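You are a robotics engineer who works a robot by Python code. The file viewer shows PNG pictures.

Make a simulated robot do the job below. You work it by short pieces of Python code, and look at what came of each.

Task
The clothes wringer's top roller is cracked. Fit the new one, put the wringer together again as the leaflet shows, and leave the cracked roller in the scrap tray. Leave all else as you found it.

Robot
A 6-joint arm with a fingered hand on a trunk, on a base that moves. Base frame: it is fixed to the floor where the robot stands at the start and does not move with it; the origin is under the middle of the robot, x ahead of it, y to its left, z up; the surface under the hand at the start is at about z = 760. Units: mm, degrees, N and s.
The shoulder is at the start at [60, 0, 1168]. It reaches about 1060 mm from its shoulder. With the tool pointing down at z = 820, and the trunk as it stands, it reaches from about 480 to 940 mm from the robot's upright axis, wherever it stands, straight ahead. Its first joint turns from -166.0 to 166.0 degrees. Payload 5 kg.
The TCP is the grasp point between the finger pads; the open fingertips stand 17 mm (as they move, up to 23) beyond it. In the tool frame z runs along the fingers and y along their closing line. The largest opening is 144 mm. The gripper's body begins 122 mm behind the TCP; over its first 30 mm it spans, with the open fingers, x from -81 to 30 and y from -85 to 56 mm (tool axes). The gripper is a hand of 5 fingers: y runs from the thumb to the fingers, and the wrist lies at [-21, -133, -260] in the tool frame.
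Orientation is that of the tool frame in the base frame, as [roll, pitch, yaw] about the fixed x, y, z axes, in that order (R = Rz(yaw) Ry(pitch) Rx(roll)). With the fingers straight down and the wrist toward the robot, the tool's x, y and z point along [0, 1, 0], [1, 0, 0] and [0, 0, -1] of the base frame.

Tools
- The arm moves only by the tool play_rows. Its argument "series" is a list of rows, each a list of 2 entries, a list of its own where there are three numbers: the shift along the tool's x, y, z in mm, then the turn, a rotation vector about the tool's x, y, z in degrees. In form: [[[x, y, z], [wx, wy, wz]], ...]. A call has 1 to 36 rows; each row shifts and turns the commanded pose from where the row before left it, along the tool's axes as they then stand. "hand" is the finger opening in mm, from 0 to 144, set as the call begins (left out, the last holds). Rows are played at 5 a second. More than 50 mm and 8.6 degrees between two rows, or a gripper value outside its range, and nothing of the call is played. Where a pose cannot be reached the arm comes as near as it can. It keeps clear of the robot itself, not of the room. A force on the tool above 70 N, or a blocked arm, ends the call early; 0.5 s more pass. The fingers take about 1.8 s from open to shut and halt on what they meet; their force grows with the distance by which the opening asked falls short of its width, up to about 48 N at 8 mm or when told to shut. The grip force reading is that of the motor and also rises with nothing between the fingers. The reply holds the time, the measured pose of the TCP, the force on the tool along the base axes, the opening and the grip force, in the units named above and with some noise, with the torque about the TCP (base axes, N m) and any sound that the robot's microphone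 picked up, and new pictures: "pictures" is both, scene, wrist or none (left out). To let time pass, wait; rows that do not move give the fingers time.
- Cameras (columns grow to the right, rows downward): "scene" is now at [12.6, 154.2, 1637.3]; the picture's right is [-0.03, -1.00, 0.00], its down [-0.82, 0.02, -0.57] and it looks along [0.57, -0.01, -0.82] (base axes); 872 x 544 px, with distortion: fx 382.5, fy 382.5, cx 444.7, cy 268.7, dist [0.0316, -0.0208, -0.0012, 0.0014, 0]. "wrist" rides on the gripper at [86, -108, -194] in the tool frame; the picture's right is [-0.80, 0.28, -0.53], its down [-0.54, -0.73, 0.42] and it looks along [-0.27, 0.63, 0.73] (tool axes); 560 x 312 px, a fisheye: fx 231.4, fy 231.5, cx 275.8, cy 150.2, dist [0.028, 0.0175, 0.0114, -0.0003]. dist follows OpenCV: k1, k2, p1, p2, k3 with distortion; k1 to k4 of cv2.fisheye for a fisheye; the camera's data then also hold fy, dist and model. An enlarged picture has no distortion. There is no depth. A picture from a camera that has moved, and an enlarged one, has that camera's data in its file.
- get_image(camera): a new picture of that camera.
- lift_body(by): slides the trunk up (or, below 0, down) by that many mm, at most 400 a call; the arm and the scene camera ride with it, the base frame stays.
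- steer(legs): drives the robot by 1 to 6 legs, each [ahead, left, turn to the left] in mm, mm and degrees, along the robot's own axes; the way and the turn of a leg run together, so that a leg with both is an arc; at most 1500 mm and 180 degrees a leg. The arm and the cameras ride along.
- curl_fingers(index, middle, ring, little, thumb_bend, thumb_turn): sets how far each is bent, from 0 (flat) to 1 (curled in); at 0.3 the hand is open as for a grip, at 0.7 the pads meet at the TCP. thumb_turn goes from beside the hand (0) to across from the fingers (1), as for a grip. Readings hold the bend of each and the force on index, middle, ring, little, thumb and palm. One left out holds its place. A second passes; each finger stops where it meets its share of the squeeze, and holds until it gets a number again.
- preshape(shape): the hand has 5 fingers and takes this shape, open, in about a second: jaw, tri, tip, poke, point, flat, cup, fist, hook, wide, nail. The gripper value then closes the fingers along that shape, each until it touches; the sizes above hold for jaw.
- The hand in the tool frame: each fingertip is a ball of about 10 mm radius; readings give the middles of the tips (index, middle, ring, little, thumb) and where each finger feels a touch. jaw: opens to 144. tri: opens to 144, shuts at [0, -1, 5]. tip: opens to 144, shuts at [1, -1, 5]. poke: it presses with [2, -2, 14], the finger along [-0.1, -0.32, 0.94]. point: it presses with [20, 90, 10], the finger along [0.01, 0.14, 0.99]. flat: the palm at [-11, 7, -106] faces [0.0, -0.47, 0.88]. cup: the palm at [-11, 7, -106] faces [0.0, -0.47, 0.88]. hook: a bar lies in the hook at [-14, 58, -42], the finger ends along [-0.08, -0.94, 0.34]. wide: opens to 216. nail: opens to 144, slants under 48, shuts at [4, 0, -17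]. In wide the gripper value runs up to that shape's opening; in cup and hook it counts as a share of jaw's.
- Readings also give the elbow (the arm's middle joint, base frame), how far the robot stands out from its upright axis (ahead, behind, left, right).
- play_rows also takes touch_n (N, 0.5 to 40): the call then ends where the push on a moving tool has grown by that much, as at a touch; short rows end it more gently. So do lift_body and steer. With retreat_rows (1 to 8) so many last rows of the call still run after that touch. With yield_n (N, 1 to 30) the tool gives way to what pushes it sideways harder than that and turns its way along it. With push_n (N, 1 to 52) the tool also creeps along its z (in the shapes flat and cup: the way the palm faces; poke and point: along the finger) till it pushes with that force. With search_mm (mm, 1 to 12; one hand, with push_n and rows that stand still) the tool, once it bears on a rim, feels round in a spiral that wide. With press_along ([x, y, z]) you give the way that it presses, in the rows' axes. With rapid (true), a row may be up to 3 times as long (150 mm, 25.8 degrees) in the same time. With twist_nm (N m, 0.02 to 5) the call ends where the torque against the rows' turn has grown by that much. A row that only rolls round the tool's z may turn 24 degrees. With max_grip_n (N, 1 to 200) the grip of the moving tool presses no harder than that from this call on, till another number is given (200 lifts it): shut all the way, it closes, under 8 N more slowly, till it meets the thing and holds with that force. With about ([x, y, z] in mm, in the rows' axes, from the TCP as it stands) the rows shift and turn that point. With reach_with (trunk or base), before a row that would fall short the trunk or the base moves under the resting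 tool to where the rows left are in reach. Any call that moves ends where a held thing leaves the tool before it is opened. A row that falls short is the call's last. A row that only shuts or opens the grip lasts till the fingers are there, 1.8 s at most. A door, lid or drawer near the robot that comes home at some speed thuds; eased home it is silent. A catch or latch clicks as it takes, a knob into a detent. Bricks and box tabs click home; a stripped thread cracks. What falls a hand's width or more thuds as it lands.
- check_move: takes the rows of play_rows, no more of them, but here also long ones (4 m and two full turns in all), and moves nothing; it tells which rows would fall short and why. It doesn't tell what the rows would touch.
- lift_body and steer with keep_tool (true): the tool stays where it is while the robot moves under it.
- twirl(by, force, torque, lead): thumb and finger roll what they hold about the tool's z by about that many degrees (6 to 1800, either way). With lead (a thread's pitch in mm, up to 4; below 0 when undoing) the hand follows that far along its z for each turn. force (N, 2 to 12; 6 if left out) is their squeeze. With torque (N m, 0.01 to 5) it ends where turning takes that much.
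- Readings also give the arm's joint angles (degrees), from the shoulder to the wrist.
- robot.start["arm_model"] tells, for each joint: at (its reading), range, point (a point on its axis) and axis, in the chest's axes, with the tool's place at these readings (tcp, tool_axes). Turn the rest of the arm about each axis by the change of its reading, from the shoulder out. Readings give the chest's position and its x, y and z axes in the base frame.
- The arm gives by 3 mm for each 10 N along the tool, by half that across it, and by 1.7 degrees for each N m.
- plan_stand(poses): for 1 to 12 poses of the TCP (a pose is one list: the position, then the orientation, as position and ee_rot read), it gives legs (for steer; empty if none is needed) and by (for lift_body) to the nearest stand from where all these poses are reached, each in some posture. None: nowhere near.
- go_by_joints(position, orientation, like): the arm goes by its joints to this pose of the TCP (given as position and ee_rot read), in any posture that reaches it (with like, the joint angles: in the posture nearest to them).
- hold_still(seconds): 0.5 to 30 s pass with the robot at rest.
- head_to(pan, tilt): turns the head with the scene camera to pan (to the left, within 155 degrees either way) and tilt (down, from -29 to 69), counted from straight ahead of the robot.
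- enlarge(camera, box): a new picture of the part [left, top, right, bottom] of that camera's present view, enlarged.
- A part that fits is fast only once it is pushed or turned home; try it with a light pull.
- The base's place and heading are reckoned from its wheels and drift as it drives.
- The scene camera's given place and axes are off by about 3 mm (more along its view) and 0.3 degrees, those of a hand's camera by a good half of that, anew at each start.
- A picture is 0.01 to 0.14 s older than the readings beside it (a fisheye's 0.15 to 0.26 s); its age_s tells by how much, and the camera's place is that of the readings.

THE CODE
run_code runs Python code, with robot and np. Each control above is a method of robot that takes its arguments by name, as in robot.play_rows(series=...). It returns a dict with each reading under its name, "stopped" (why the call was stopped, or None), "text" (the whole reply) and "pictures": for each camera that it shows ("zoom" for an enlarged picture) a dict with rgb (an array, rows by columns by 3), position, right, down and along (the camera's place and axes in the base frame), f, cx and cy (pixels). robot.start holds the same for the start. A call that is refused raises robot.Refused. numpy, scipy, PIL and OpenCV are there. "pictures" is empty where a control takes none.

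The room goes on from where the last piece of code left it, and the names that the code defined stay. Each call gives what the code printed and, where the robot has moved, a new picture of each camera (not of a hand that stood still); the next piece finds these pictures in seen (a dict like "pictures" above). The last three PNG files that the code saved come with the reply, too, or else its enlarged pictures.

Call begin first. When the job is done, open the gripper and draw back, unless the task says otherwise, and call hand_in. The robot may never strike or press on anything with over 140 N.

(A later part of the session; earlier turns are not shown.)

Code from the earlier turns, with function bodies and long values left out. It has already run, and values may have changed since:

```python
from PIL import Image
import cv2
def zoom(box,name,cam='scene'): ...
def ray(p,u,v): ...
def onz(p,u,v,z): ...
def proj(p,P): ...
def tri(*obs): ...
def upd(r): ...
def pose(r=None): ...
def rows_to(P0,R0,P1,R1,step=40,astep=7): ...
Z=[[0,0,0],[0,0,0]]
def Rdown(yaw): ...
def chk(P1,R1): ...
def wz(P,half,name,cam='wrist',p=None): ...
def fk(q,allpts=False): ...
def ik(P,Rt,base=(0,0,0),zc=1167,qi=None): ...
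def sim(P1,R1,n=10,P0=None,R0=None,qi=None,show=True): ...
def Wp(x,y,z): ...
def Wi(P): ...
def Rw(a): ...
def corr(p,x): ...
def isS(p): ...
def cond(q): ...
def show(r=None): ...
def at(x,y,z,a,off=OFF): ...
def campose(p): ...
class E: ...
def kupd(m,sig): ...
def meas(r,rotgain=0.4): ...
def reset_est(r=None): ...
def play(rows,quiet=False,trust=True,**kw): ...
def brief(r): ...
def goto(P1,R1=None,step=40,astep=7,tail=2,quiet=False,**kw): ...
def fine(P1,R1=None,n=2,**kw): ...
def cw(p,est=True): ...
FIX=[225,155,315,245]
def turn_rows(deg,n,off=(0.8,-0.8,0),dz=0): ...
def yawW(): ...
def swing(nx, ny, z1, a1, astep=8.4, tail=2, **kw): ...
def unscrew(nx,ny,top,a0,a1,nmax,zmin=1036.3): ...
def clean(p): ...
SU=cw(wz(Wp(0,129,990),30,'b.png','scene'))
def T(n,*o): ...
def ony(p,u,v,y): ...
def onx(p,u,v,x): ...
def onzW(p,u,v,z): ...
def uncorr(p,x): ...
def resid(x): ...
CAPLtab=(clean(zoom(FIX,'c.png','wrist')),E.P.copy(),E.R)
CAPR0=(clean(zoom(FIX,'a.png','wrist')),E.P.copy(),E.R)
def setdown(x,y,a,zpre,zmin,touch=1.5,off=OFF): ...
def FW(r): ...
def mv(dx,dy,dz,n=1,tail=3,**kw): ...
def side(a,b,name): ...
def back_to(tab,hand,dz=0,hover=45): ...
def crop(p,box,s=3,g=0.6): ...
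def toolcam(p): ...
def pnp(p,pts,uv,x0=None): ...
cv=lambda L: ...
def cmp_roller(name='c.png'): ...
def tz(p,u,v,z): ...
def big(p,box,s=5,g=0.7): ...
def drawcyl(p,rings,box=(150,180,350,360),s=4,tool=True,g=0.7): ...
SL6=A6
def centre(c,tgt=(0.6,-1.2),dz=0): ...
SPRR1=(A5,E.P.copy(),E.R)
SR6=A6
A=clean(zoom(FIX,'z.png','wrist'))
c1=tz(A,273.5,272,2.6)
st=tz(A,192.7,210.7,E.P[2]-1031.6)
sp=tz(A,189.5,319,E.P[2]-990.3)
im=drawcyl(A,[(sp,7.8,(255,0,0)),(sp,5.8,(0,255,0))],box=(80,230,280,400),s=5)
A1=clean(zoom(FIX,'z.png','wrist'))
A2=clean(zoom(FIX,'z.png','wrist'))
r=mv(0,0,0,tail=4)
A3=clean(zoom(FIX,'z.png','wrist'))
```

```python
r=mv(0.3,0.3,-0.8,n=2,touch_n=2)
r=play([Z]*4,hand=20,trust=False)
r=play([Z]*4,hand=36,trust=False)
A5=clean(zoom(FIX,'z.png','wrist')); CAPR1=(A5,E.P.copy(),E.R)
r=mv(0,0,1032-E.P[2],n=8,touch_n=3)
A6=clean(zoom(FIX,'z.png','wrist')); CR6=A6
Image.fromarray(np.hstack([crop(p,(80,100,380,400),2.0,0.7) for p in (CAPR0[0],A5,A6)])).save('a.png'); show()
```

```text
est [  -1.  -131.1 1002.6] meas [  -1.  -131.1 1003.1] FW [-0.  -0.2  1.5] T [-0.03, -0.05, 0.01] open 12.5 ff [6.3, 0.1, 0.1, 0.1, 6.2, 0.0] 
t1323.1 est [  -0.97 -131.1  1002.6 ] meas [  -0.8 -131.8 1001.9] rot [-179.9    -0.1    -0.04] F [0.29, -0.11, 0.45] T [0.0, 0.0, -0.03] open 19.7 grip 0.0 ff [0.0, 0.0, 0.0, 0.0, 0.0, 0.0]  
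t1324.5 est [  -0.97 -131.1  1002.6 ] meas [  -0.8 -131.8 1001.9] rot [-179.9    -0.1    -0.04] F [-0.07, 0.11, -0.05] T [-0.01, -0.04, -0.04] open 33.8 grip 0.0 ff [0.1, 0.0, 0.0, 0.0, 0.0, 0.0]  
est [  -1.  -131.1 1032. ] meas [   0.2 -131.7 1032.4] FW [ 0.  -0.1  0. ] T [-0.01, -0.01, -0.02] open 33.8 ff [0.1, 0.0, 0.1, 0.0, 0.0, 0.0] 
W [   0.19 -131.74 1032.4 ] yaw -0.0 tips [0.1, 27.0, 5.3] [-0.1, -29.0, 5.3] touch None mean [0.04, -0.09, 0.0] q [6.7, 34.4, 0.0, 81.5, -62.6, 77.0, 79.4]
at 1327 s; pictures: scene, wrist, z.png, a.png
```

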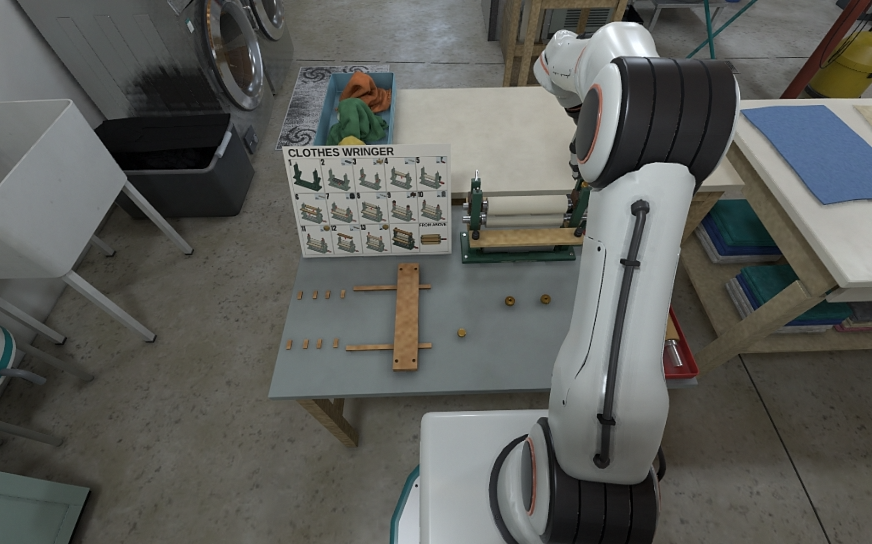

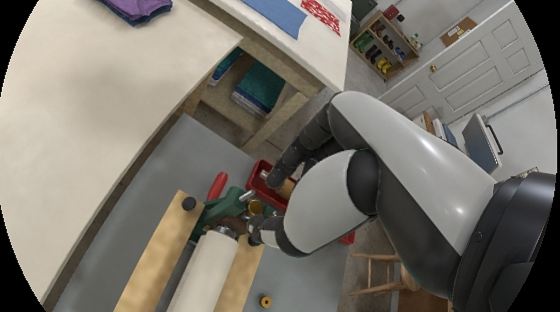

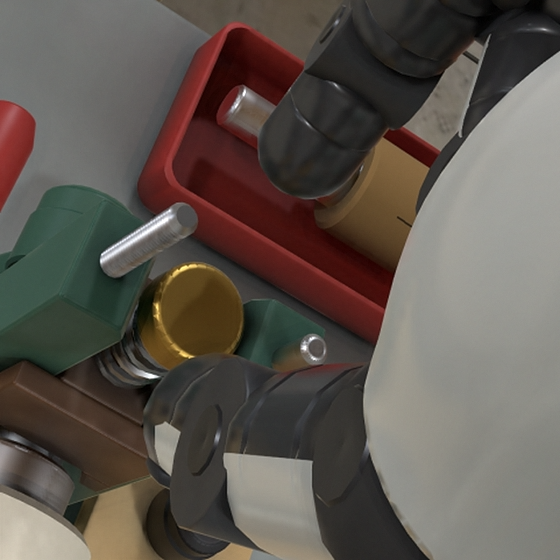

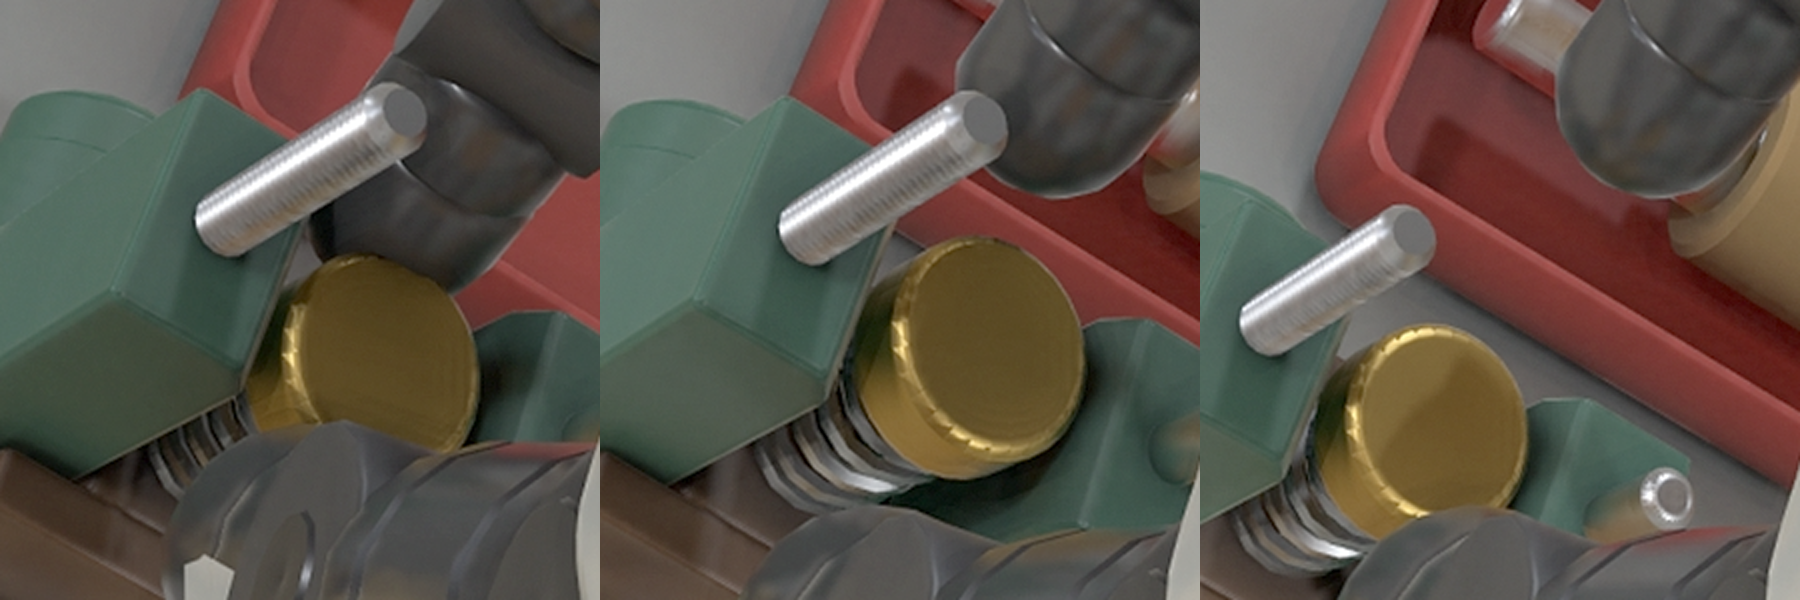

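```python
r=goto(*at(0,-129.6,1075,0),hand=38)
r=goto(*at(-270,170,1060,0))
r=goto(*at(-275,174,830,0))
r=fine(*at(-275,174,800,0),n=2)
A=clean(zoom(FIX,'z.png','wrist')); side(CAPLtab[0],A,'a.png'); show()
```

```text
t1327.9 est [  -0.36 -130.55 1075.29] meas [   0.6 -130.3 1074.4] rot [-179.8     0.     -0.04] F [-0.24, -0.02, 0.45] T [0.0, 0.03, -0.02] open 37.1 grip 0.1 ff [0.0, 0.0, 0.1, 0.1, 0.1, 0.1]  
t1331.2 est [-271.25  169.33 1059.  ] meas [-271.3  169.5 1058.6] rot [-179.9    -0.1    -0.04] F [-0.56, 0.19, 0.03] T [-0.01, -0.02, -0.01] open 36.9 grip 0.1 ff [0.0, 0.1, 0.0, 0.0, 0.0, 0.0]  
t1333.1 est [-275.7   172.46  830.27] meas [-275.6  171.4  830.5] rot [179.8   -0.1   -0.04] F [-0.13, 0.48, -1.27] T [-0.03, 0.01, 0.01] open 36.9 grip 0.0 ff [0.0, 0.1, 0.1, 0.1, 0.1, 0.1]  
t1335.1 est [-275.5  173.2  800. ] meas [-274.3  172.6  797.9] rot [179.8   -0.1   -0.04] F [-0.01, -0.2, 0.32] T [0.02, -0.02, 0.03] open 36.9 grip 0.1 ff [0.0, 0.0, 0.0, 0.0, 0.0, 0.0]  
W [-274.34  172.58  797.9 ] yaw -0.0 tips [1.0, 29.2, 5.6] [-0.5, -30.6, 3.8] touch None mean [-0.01, -0.2, 0.32] q [-34.2, 35.5, 0.0, 125.2, -56.6, 58.5, 143.5]
at 1335 s; pictures: scene, wrist, z.png, a.png
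```

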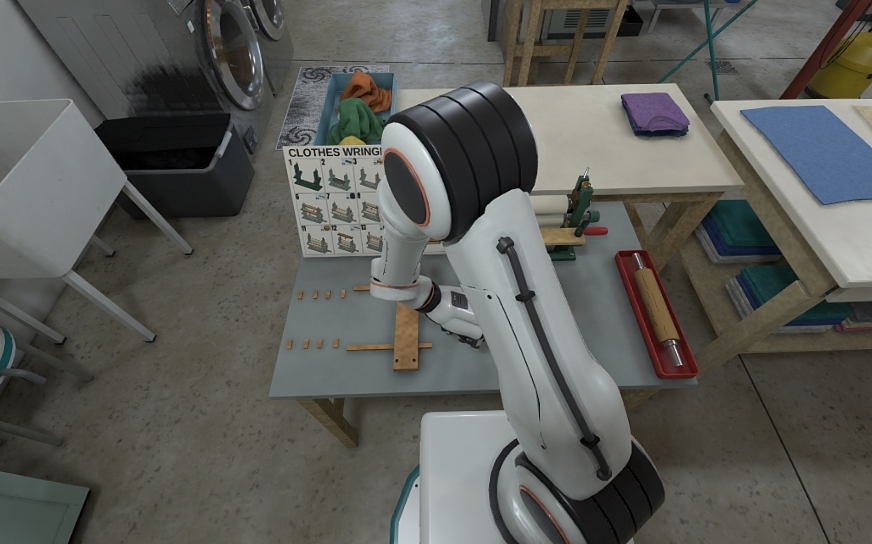

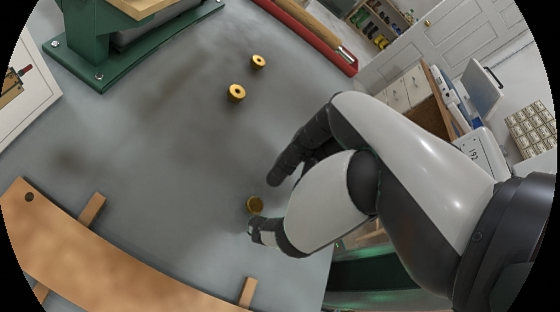

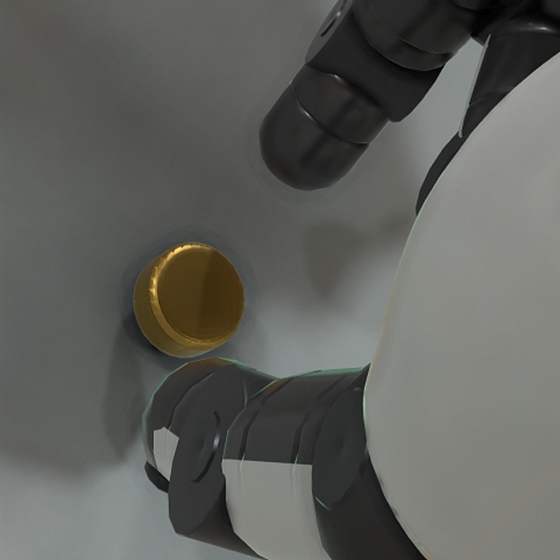

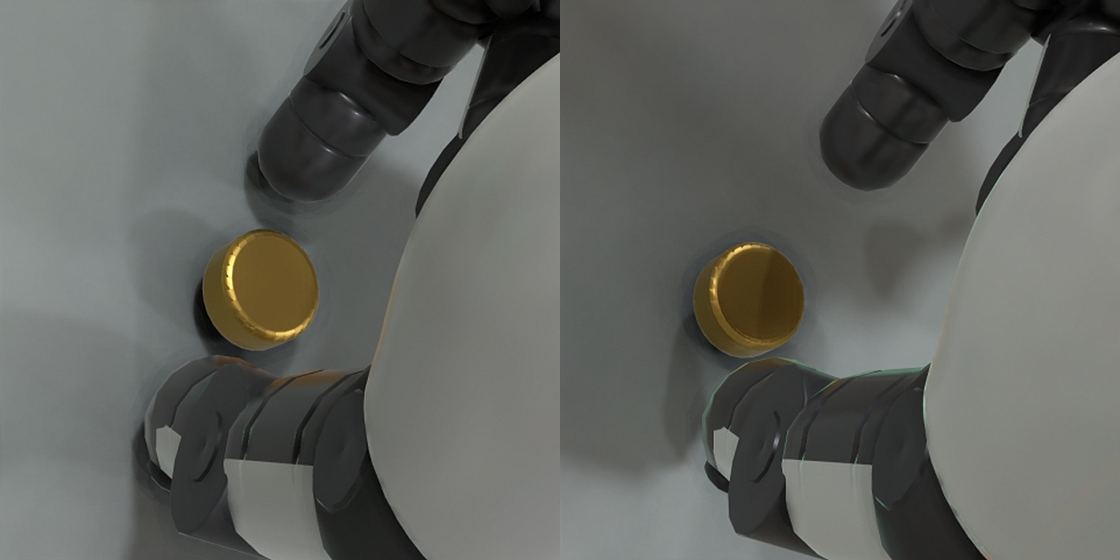

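```python
c=tz(A,198,293,799.5-775.4); print(c)
r=centre(c,(0.4,-1.3))
r=mv(0,0,779.2-E.P[2],n=10,touch_n=2)
A0=clean(zoom(FIX,'z.png','wrist')); show()
Image.fromarray(drawcyl(A0,[(np.array([0.4,-1.3,3.3]),9.6,(255,0,0))],box=(170,180,370,380),s=4)).save('b.png')
```

```text
[ 4.16 -1.02 24.1 ]
shift [ 3.76 -0.28  0.  ]
est [-271.7  172.9  800. ] meas [-270.9  172.2  799.6] FW [-0.2 -0.3  0.3] T [0.0, -0.01, -0.03] open 36.9 ff [0.0, 0.1, 0.1, 0.0, 0.0, 0.1] 
est [-271.7  172.9  779.2] meas [-271.3  172.   778.6] FW [ 0.1 -0.1 -0.2] T [-0.02, 0.0, -0.03] open 36.9 ff [0.0, 0.0, 0.0, 0.0, 0.0, 0.1] 
W [-271.26  172.02  778.6 ] yaw -0.0 tips [1.0, 29.2, 5.6] [-0.5, -30.6, 3.8] touch None mean [0.15, -0.05, -0.22] q [-33.9, 38.9, 0.0, 123.6, -57.3, 56.8, 145.5]
at 1339 s; pictures: scene, wrist, z.png, b.png
```

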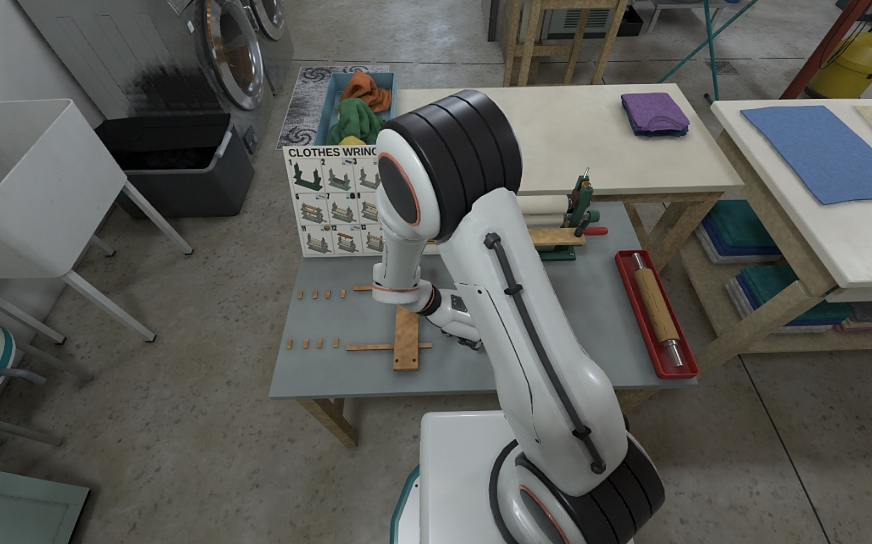

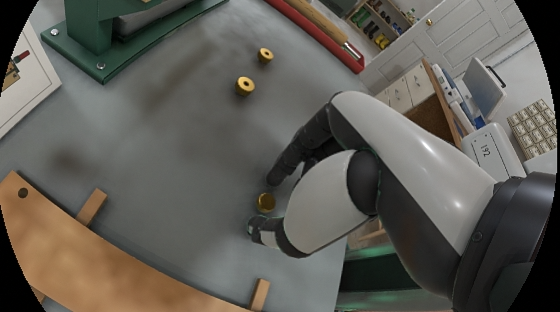

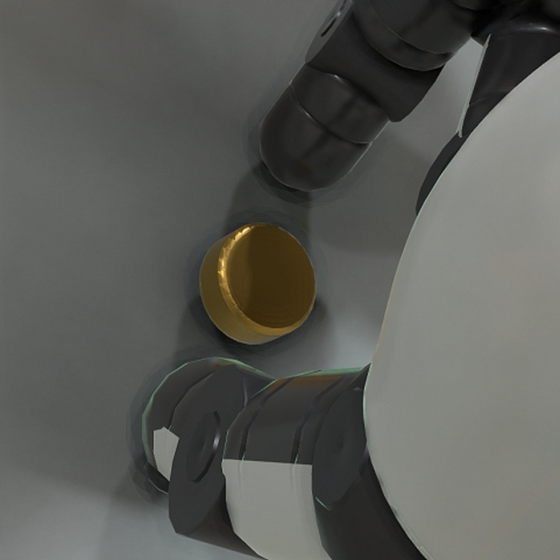

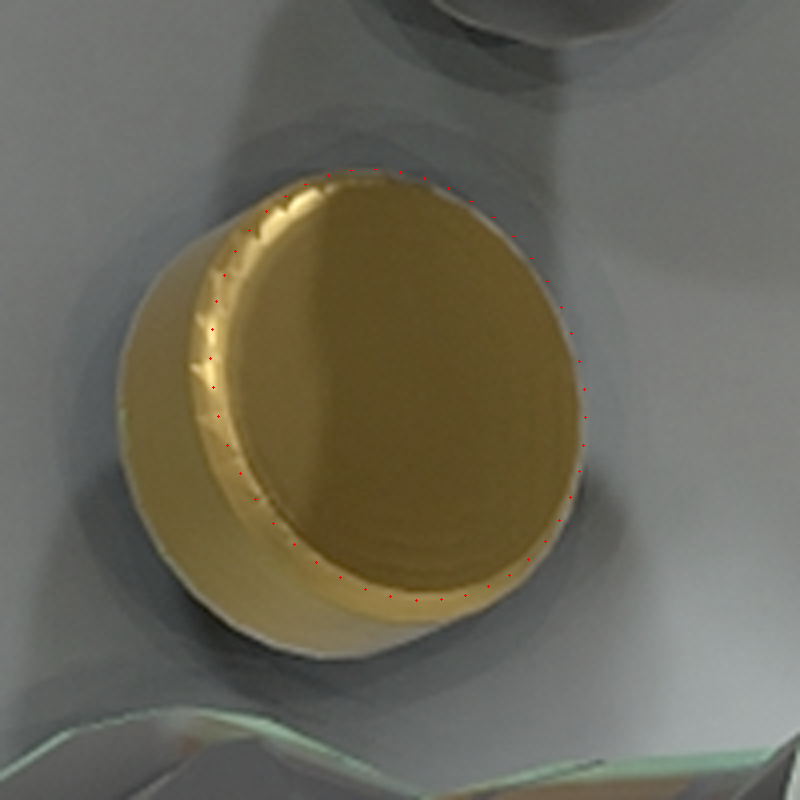

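```python
r=play([Z]*4,hand=0,max_grip_n=5,trust=False); show()
r=mv(0,0,30,n=6)
A1=clean(zoom(FIX,'z.png','wrist'))
if r['opening']>6 and r['finger forces'][0]>2:
    r=goto(*at(-260,165,1085,0))
    r=goto(*at(-0.8,129.3,1085,0))
    r=fine(*at(-0.8,129.3,1032,0),n=2)
A=clean(zoom(FIX,'z.png','wrist')); show()
c1=np.array([0.4,-1.3,3.3])
ims=[drawcyl(p,[(c1,9.6,(255,0,0)),(c1+[0,0,8],9.6,(0,255,0))],box=(80,180,340,400),s=3) for p in (SL6,A)]
Image.fromarray(np.hstack(ims)).save('b.png')
```

```text
t1340.9 est [-271.74  172.92  779.2 ] meas [-271.3  172.   778.7] rot [179.8   -0.1   -0.04] F [-0.13, -0.1, 0.21] T [-0.01, 0.02, -0.01] open 11.9 grip 5.3 ff [6.0, 0.1, 0.0, 0.1, 6.1, 0.1]  
W [-271.26  172.02  778.7 ] yaw -0.0 tips [1.6, 18.9, 5.8] [-0.3, -17.2, 5.3] touch [[-1.4, 11.8, 6.4], None, None, None, [0.0, -8.6, 5.4]] mean [-0.13, -0.1, 0.21] q [-33.9, 38.9, 0.0, 123.6, -57.3, 56.8, 145.5]
est [-271.7  172.9  809.2] meas [-270.8  172.6  808.9] FW [ 0.1 -0.1 -0. ] T [0.0, -0.03, 0.0] open 11.9 ff [5.8, 0.1, 0.0, 0.0, 5.9, 0.0] 
t1345.0 est [-259.32  163.41 1084.5 ] meas [-258.4  163.5 1083.6] rot [-180.      0.2     0.26] F [-0.39, -0.23, 1.22] T [-0.05, 0.0, 0.02] open 11.9 grip 4.7 ff [5.6, 0.1, 0.0, 0.0, 5.7, 0.0]  
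t1347.4 est [  -0.91  128.33 1084.81] meas [  -1.3  127.7 1083.7] rot [-179.9    -0.1     0.06] F [0.61, 0.17, -0.38] T [0.0, -0.02, 0.04] open 12.0 grip 5.2 ff [5.4, 0.0, 0.0, 0.0, 5.4, 0.1]  
t1350.1 est [  -1.38  128.34 1032.03] meas [  -1.5  128.1 1031.5] rot [-179.9    -0.1     0.06] F [0.21, 0.12, -0.06] T [0.02, 0.0, 0.01] open 12.0 grip 5.4 ff [5.3, 0.0, 0.0, 0.0, 5.6, 0.1]  
W [  -1.51  128.13 1031.5 ] yaw 0.1 tips [1.6, 18.9, 5.8] [0.2, -18.6, 5.7] touch [[0.0, 11.3, 6.2], None, None, None, [0.0, -8.8, 5.2]] mean [0.21, 0.12, -0.06] q [-17.0, 37.9, 0.0, 75.9, -65.0, 96.4, 88.0]
at 1350 s; pictures: scene, wrist, z.png, b.png
```

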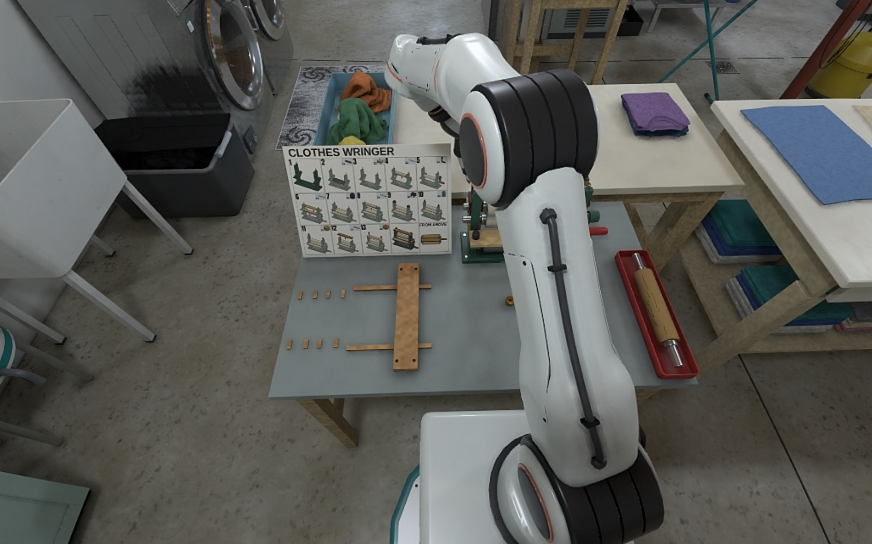

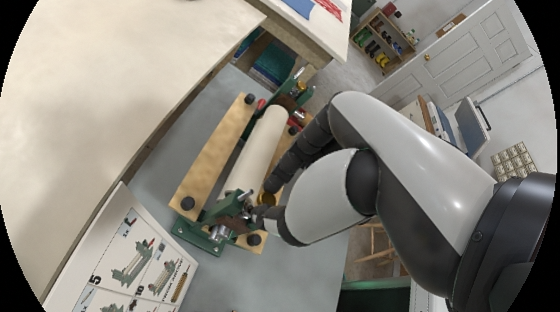

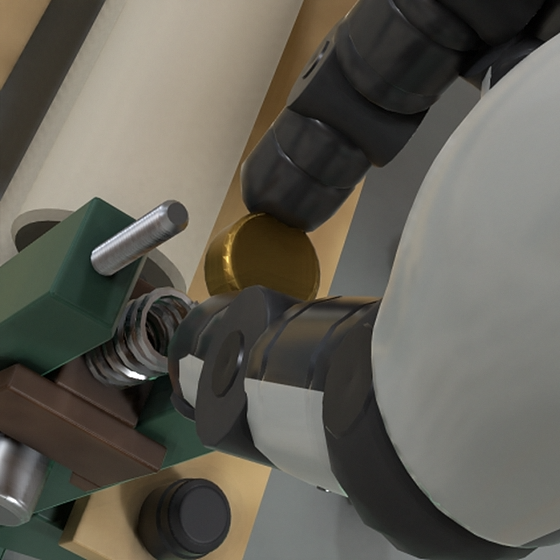

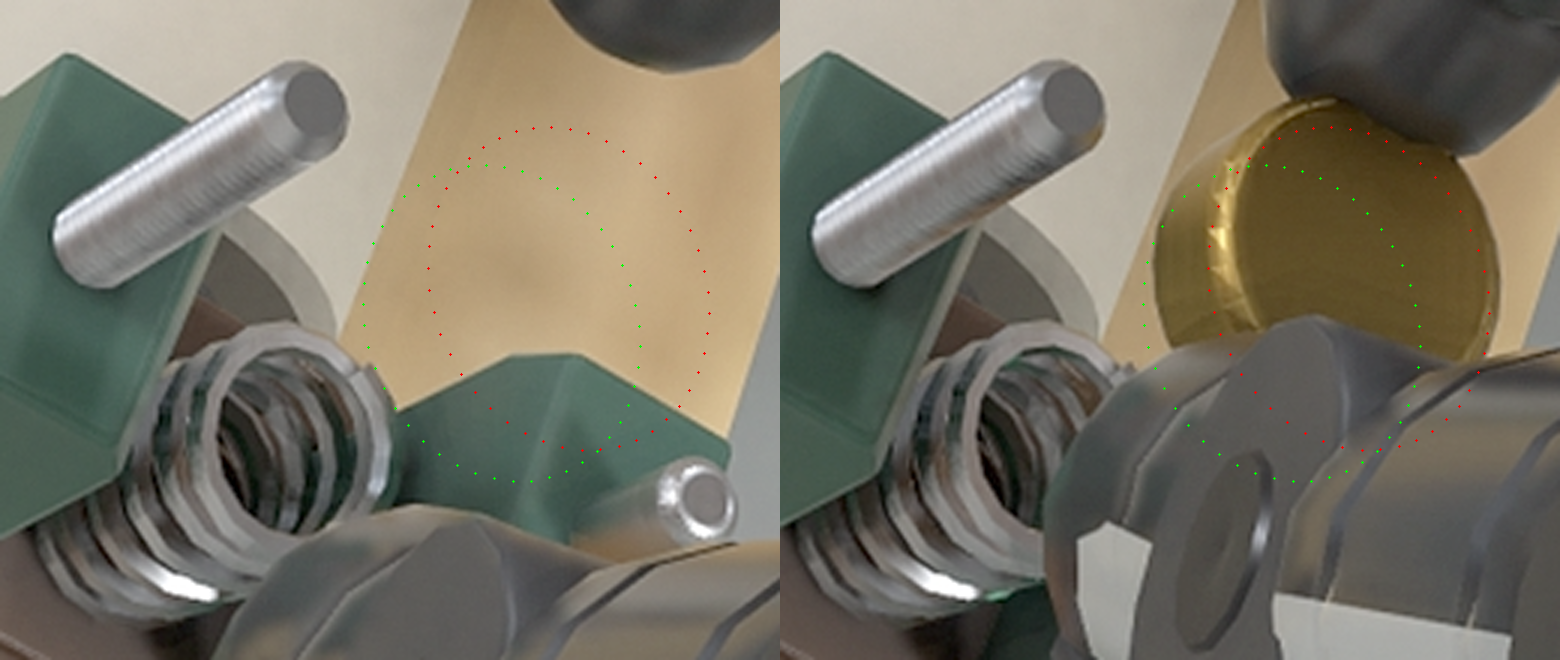

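```python
c1=np.array([0.4,1.05,3.3]); sp=tz(A,172,326.7,E.P[2]-990.3); st=tz(A,177.3,213.3,E.P[2]-1031.6); print(sp,st)
r=centre(sp[:2]+[1.1,-0.9],c1[:2])
r=mv(0,0,1013-E.P[2],n=6,touch_n=1.5)
A1=clean(zoom(FIX,'z.png','wrist'))
r=mv(0,0,1006.5-E.P[2],n=9,touch_n=1.5)
A2=clean(zoom(FIX,'z.png','wrist'))
if not r['stopped']: r=mv(0,0,1002.8-E.P[2],n=6,touch_n=1.5)
r=mv(0,0,0,tail=4)
A3=clean(zoom(FIX,'z.png','wrist'))
Image.fromarray(np.hstack([crop(p,(110,120,370,380),2.3,0.7) for p in (A1,A2,A3)])).save('a.png'); show()
```

```text
[ 0.22 -1.39 41.73] [21.61 -1.82  0.43]
shift [0.92 3.34 0.  ]
est [  -0.5  131.7 1032. ] meas [   0.5  132.1 1032.2] FW [ 0.5 -0.  -0.4] T [0.02, -0.02, 0.04] open 12.0 ff [5.2, 0.1, 0.0, 0.0, 5.4, 0.0] 
est [  -0.5  131.7 1013. ] meas [   0.2  131.4 1013. ] FW [ 0.   0.1 -0.6] T [-0.03, 0.02, -0.01] open 12.4 ff [5.2, 0.0, 0.1, 0.0, 5.4, 0.0] 
est [  -0.5  131.7 1006.5] meas [  -0.4  131.2 1005.9] FW [-0.3  0.6 -0.7] T [0.0, 0.01, 0.01] open 12.4 ff [5.3, 0.0, 0.0, 0.0, 5.5, 0.0] 
est [  -0.5  131.7 1002.8] meas [  -0.6  132.2 1003.5] FW [0.2 0.  0.6] T [-0.04, -0.02, -0.01] open 12.5 ff [5.3, 0.0, 0.0, 0.0, 5.5, 0.1] 
est [  -0.5  131.7 1002.8] meas [  -0.7  132.2 1003.5] FW [-0.1 -0.   0.6] T [0.01, -0.01, -0.02] open 12.5 ff [5.4, 0.1, 0.1, 0.0, 5.6, 0.1] 
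W [  -0.73  132.19 1003.5 ] yaw 0.1 tips [1.6, 18.9, 5.8] [1.1, -18.2, 5.8] touch [[0.1, 11.1, 5.5], None, None, None, [1.0, -8.7, 4.9]] mean [-0.08, -0.06, 0.55] q [-17.3, 40.0, 0.0, 76.5, -64.0, 93.6, 91.1]
at 1359 s; pictures: scene, wrist, z.png, a.png
```

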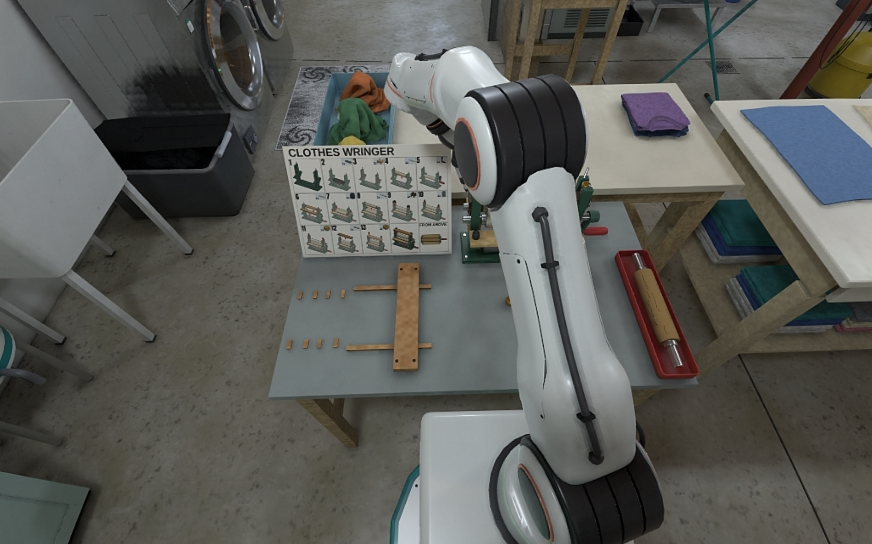

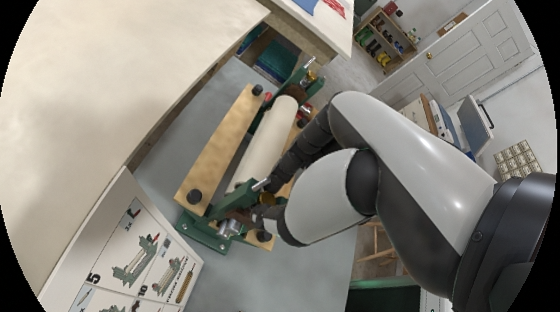

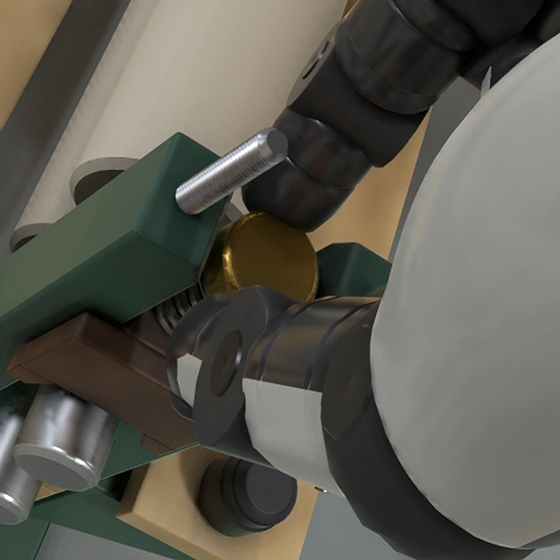

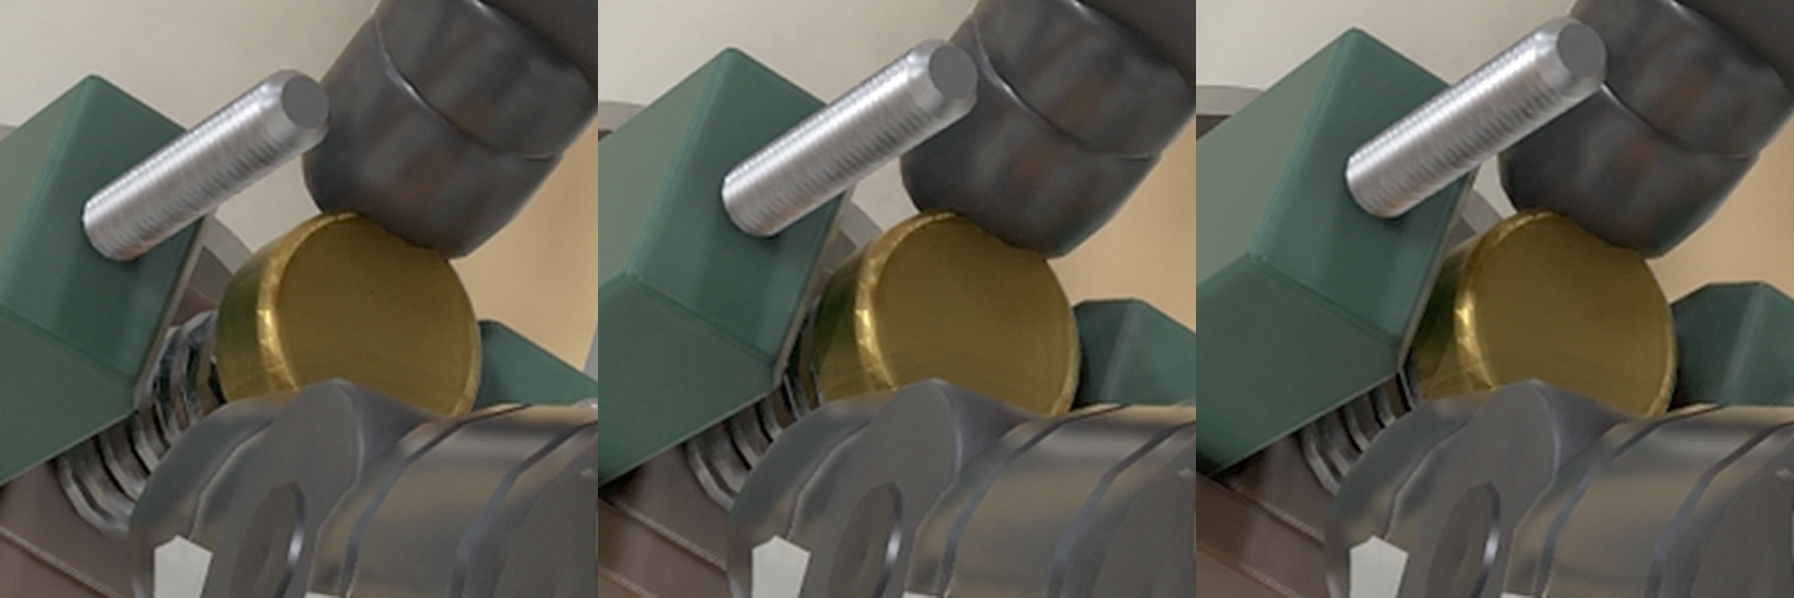

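```python
r=mv(0,0,-0.5,n=2,touch_n=2)
r=play([Z]*4,hand=20,trust=False)
r=play([Z]*4,hand=36,trust=False)
A5=clean(zoom(FIX,'z.png','wrist')); CAPL1=(A5,E.P.copy(),E.R)
r=mv(0,0,1032-E.P[2],n=8,touch_n=3)
A6=clean(zoom(FIX,'z.png','wrist')); CL6=A6
Image.fromarray(np.hstack([crop(p,(80,100,380,400),2.0,0.7) for p in (A5,A6,CR6)])).save('a.png'); show()
r=goto(*at(-0.5,130,1080,0))
r=goto(*at(0,0,1080,90))
r=fine(*at(0,0,1070,90),n=1)
B=cw(zoom([450,130,620,250],'b.png'))
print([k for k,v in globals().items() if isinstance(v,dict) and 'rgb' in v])
```

```text
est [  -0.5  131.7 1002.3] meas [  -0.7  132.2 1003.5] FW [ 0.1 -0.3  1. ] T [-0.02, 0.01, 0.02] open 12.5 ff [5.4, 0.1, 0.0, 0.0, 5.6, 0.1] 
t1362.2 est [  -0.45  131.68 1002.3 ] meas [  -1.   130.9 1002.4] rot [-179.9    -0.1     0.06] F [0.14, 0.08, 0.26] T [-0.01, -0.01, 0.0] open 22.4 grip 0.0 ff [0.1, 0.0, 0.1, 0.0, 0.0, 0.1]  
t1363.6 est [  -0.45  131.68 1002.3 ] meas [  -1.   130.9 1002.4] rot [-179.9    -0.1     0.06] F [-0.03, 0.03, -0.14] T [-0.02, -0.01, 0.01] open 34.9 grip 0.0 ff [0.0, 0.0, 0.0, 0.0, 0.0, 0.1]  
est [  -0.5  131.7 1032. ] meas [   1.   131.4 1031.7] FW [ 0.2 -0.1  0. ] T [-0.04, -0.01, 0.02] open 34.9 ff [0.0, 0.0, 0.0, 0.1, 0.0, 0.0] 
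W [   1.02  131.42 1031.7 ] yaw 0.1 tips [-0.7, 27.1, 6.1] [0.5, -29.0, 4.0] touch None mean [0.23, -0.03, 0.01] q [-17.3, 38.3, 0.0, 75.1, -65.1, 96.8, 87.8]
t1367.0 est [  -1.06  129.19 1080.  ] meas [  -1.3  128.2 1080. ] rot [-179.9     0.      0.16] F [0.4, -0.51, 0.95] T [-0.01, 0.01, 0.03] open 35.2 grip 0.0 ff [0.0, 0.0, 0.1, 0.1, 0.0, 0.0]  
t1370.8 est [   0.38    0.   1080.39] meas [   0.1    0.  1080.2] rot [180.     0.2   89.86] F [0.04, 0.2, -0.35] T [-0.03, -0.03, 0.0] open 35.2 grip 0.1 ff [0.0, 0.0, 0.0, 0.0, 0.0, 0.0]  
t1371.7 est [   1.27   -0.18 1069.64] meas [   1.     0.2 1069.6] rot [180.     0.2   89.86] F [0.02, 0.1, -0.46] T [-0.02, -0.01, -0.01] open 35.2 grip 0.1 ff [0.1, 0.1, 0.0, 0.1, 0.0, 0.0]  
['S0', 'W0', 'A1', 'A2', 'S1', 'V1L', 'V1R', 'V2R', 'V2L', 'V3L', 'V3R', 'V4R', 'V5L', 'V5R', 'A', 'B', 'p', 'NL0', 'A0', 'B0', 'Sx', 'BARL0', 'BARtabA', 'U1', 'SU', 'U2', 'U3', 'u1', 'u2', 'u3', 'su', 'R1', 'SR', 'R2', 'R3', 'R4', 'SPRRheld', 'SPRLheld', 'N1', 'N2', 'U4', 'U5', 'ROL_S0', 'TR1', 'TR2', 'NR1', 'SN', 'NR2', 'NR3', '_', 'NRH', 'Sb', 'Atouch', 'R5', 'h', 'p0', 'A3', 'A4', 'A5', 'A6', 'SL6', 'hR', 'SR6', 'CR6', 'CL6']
at 1372 s; pictures: scene, wrist, z.png, a.png, b.png
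```

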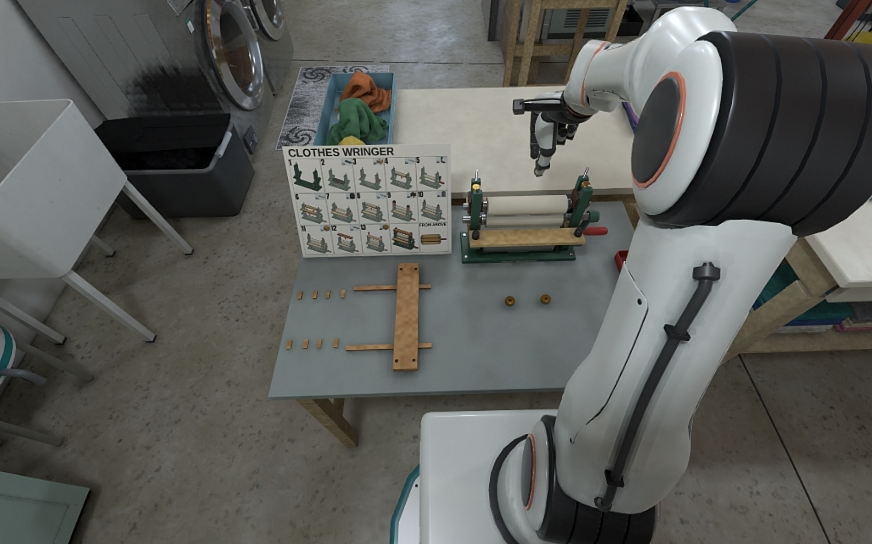

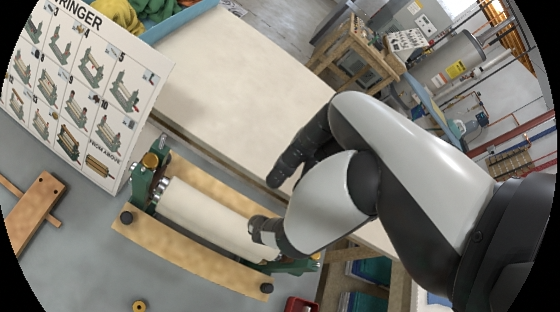

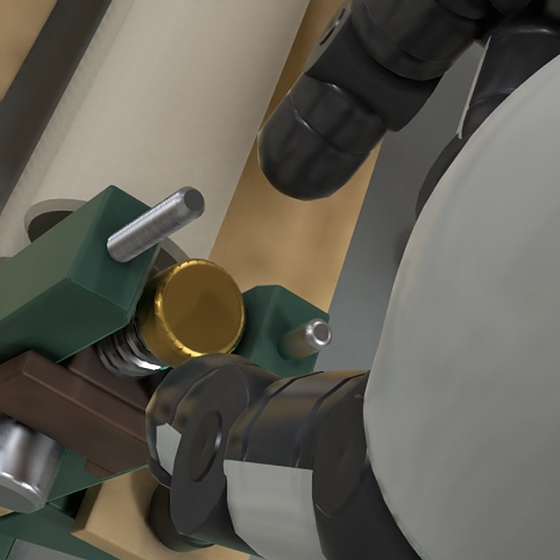

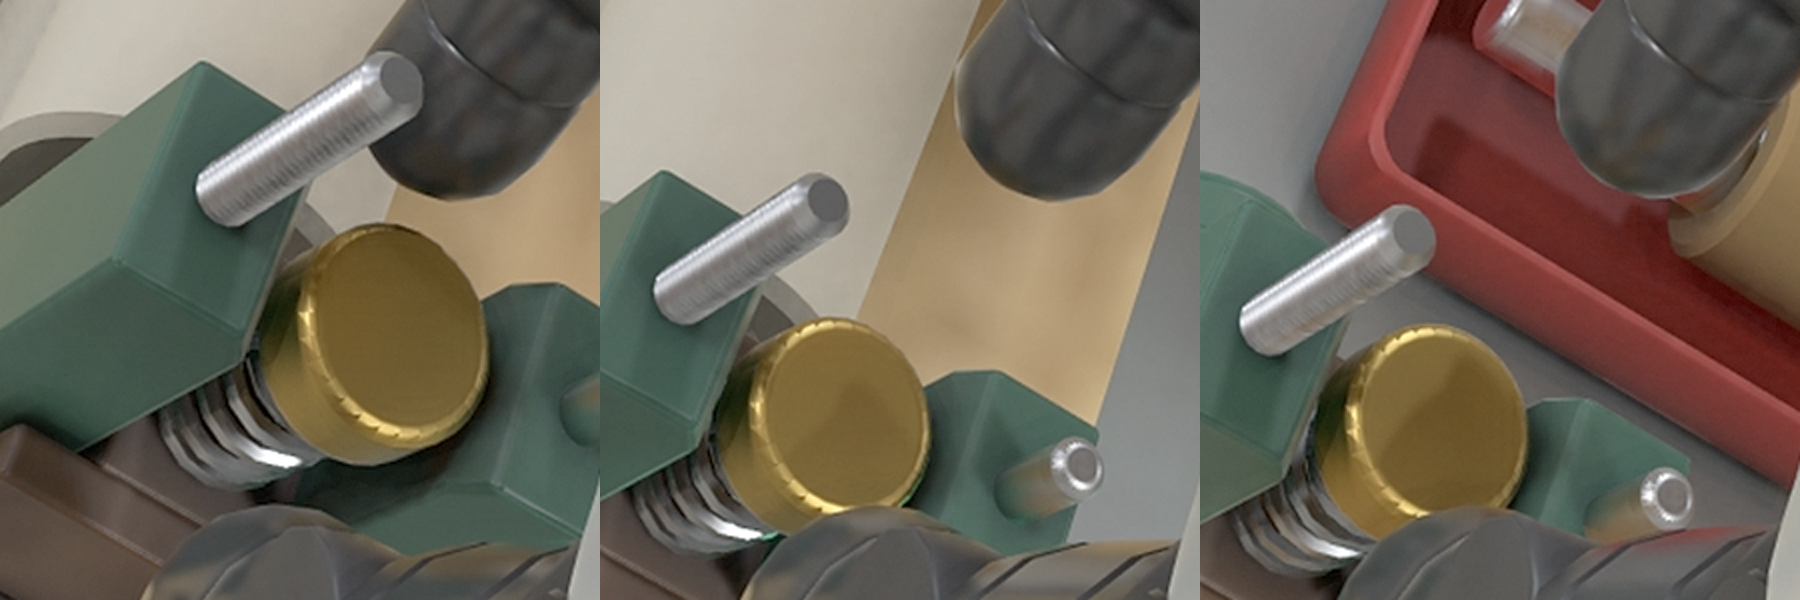

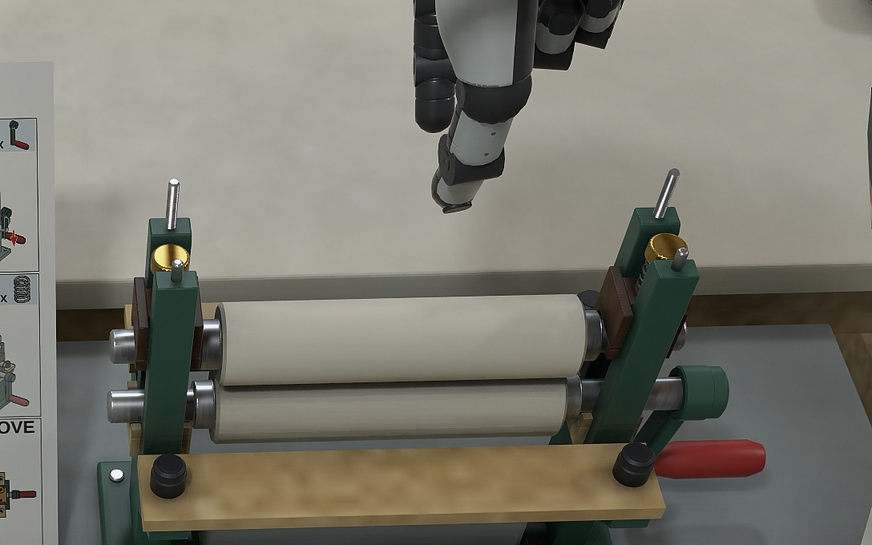

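```python
def refbox(p):
    return p['rgb'].shape, round(p['f'],1), round(p['cx'],1), round(p['cy'],1), Wi(np.array(p['position'])).round(0)
for k in ('SU','U1','U2','U3','su','u1','u2','u3','B'): print(k,refbox(globals()[k]))
def around(p,W,half=60,s=4):
    u,v=proj(p,Wp(*W))[0]; u=int(round(u)); v=int(round(v))
    im=np.pad(p['rgb'],((half,half),(half,half),(0,0)))[v:v+2*half,u:u+2*half]
    return cv2.resize((np.clip(im/255,0,1)**0.7*255).astype(np.uint8),None,fx=s,fy=s,interpolation=cv2.INTER_CUBIC)
Image.fromarray(np.vstack([np.hstack([around(p,(0,y,995)) for y in (130,-130)]) for p in (SU,B)])).save('a.png')
```

```text
SU ((545, 872, 3), 5577.0, -48.0, 1438.4, array([-675.,  226., 1631.]))
U1 ((560, 560, 3), 1395.4, 661.5, 13.6, array([ -98.,   51., 1257.]))
U2 ((560, 560, 3), 1448.0, 565.1, 33.8, array([  36.,  270., 1256.]))
U3 ((560, 560, 3), 1647.6, 780.2, 281.5, array([  43.,  305., 1271.]))
su ((545, 872, 3), 5577.0, -48.0, 1438.4, array([-683.,  232., 1637.]))
u1 ((560, 560, 3), 1395.4, 661.5, 13.6, array([ -98.,   50., 1255.]))
u2 ((560, 560, 3), 1448.0, 565.1, 33.8, array([  35.,  271., 1255.]))
u3 ((560, 560, 3), 1647.6, 780.2, 281.5, array([  43.,  306., 1269.]))
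B ((545, 872, 3), 1744.0, 27.5, 629.1, array([-679.,  223., 1636.]))
Traceback (most recent call last):
  File "code150", line 8, in <module>
    Image.fromarray(np.vstack([np.hstack([around(p,(0,y,995)) for y in (130,-130)]) for p in (SU,B)])).save('a.png')
                                          ~~~~~~^^^^^^^^^^^^^
  File "code150", line 7, in around
    return cv2.resize((np.clip(im/255,0,1)**0.7*255).astype(np.uint8),None,fx=s,fy=s,interpolation=cv2.INTER_CUBIC)
           ~~~~~~~~~~^^^^^^^^^^^^^^^^^^^^^^^^^^^^^^^^^^^^^^^^^^^^^^^^^^^^^^^^^^^^^^^^^^^^^^^^^^^^^^^^^^^^^^^^^^^^^^
cv2.error: OpenCV(4.12.0) /io/opencv/modules/imgproc/src/resize.cpp:4208: error: (-215:Assertion failed) !ssize.empty() in function 'resize'
at 1372 s; pictures: none, as the robot has not moved
```

```python
def warp_to(p,ref):
    s_=ref['f']/p['f']; M=np.array([[s_,0,ref['cx']-s_*p['cx']],[0,s_,ref['cy']-s_*p['cy']]])
    return cv2.warpAffine(p['rgb'],M,ref['rgb'].shape[1::-1],flags=cv2.INTER_CUBIC)
SLn=cw(wz(Wp(0,130,990),30,'z.png','scene')); SRn=cw(wz(Wp(0,-130,990),30,'z.png','scene'))
Image.fromarray(np.hstack([SU['rgb'],warp_to(SLn,SU)])).save('a.png')
Image.fromarray(np.hstack([SLn['rgb'],SRn['rgb']])).save('b.png')
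```

```text
at 1372 s; pictures: z.png, a.png, b.png
```

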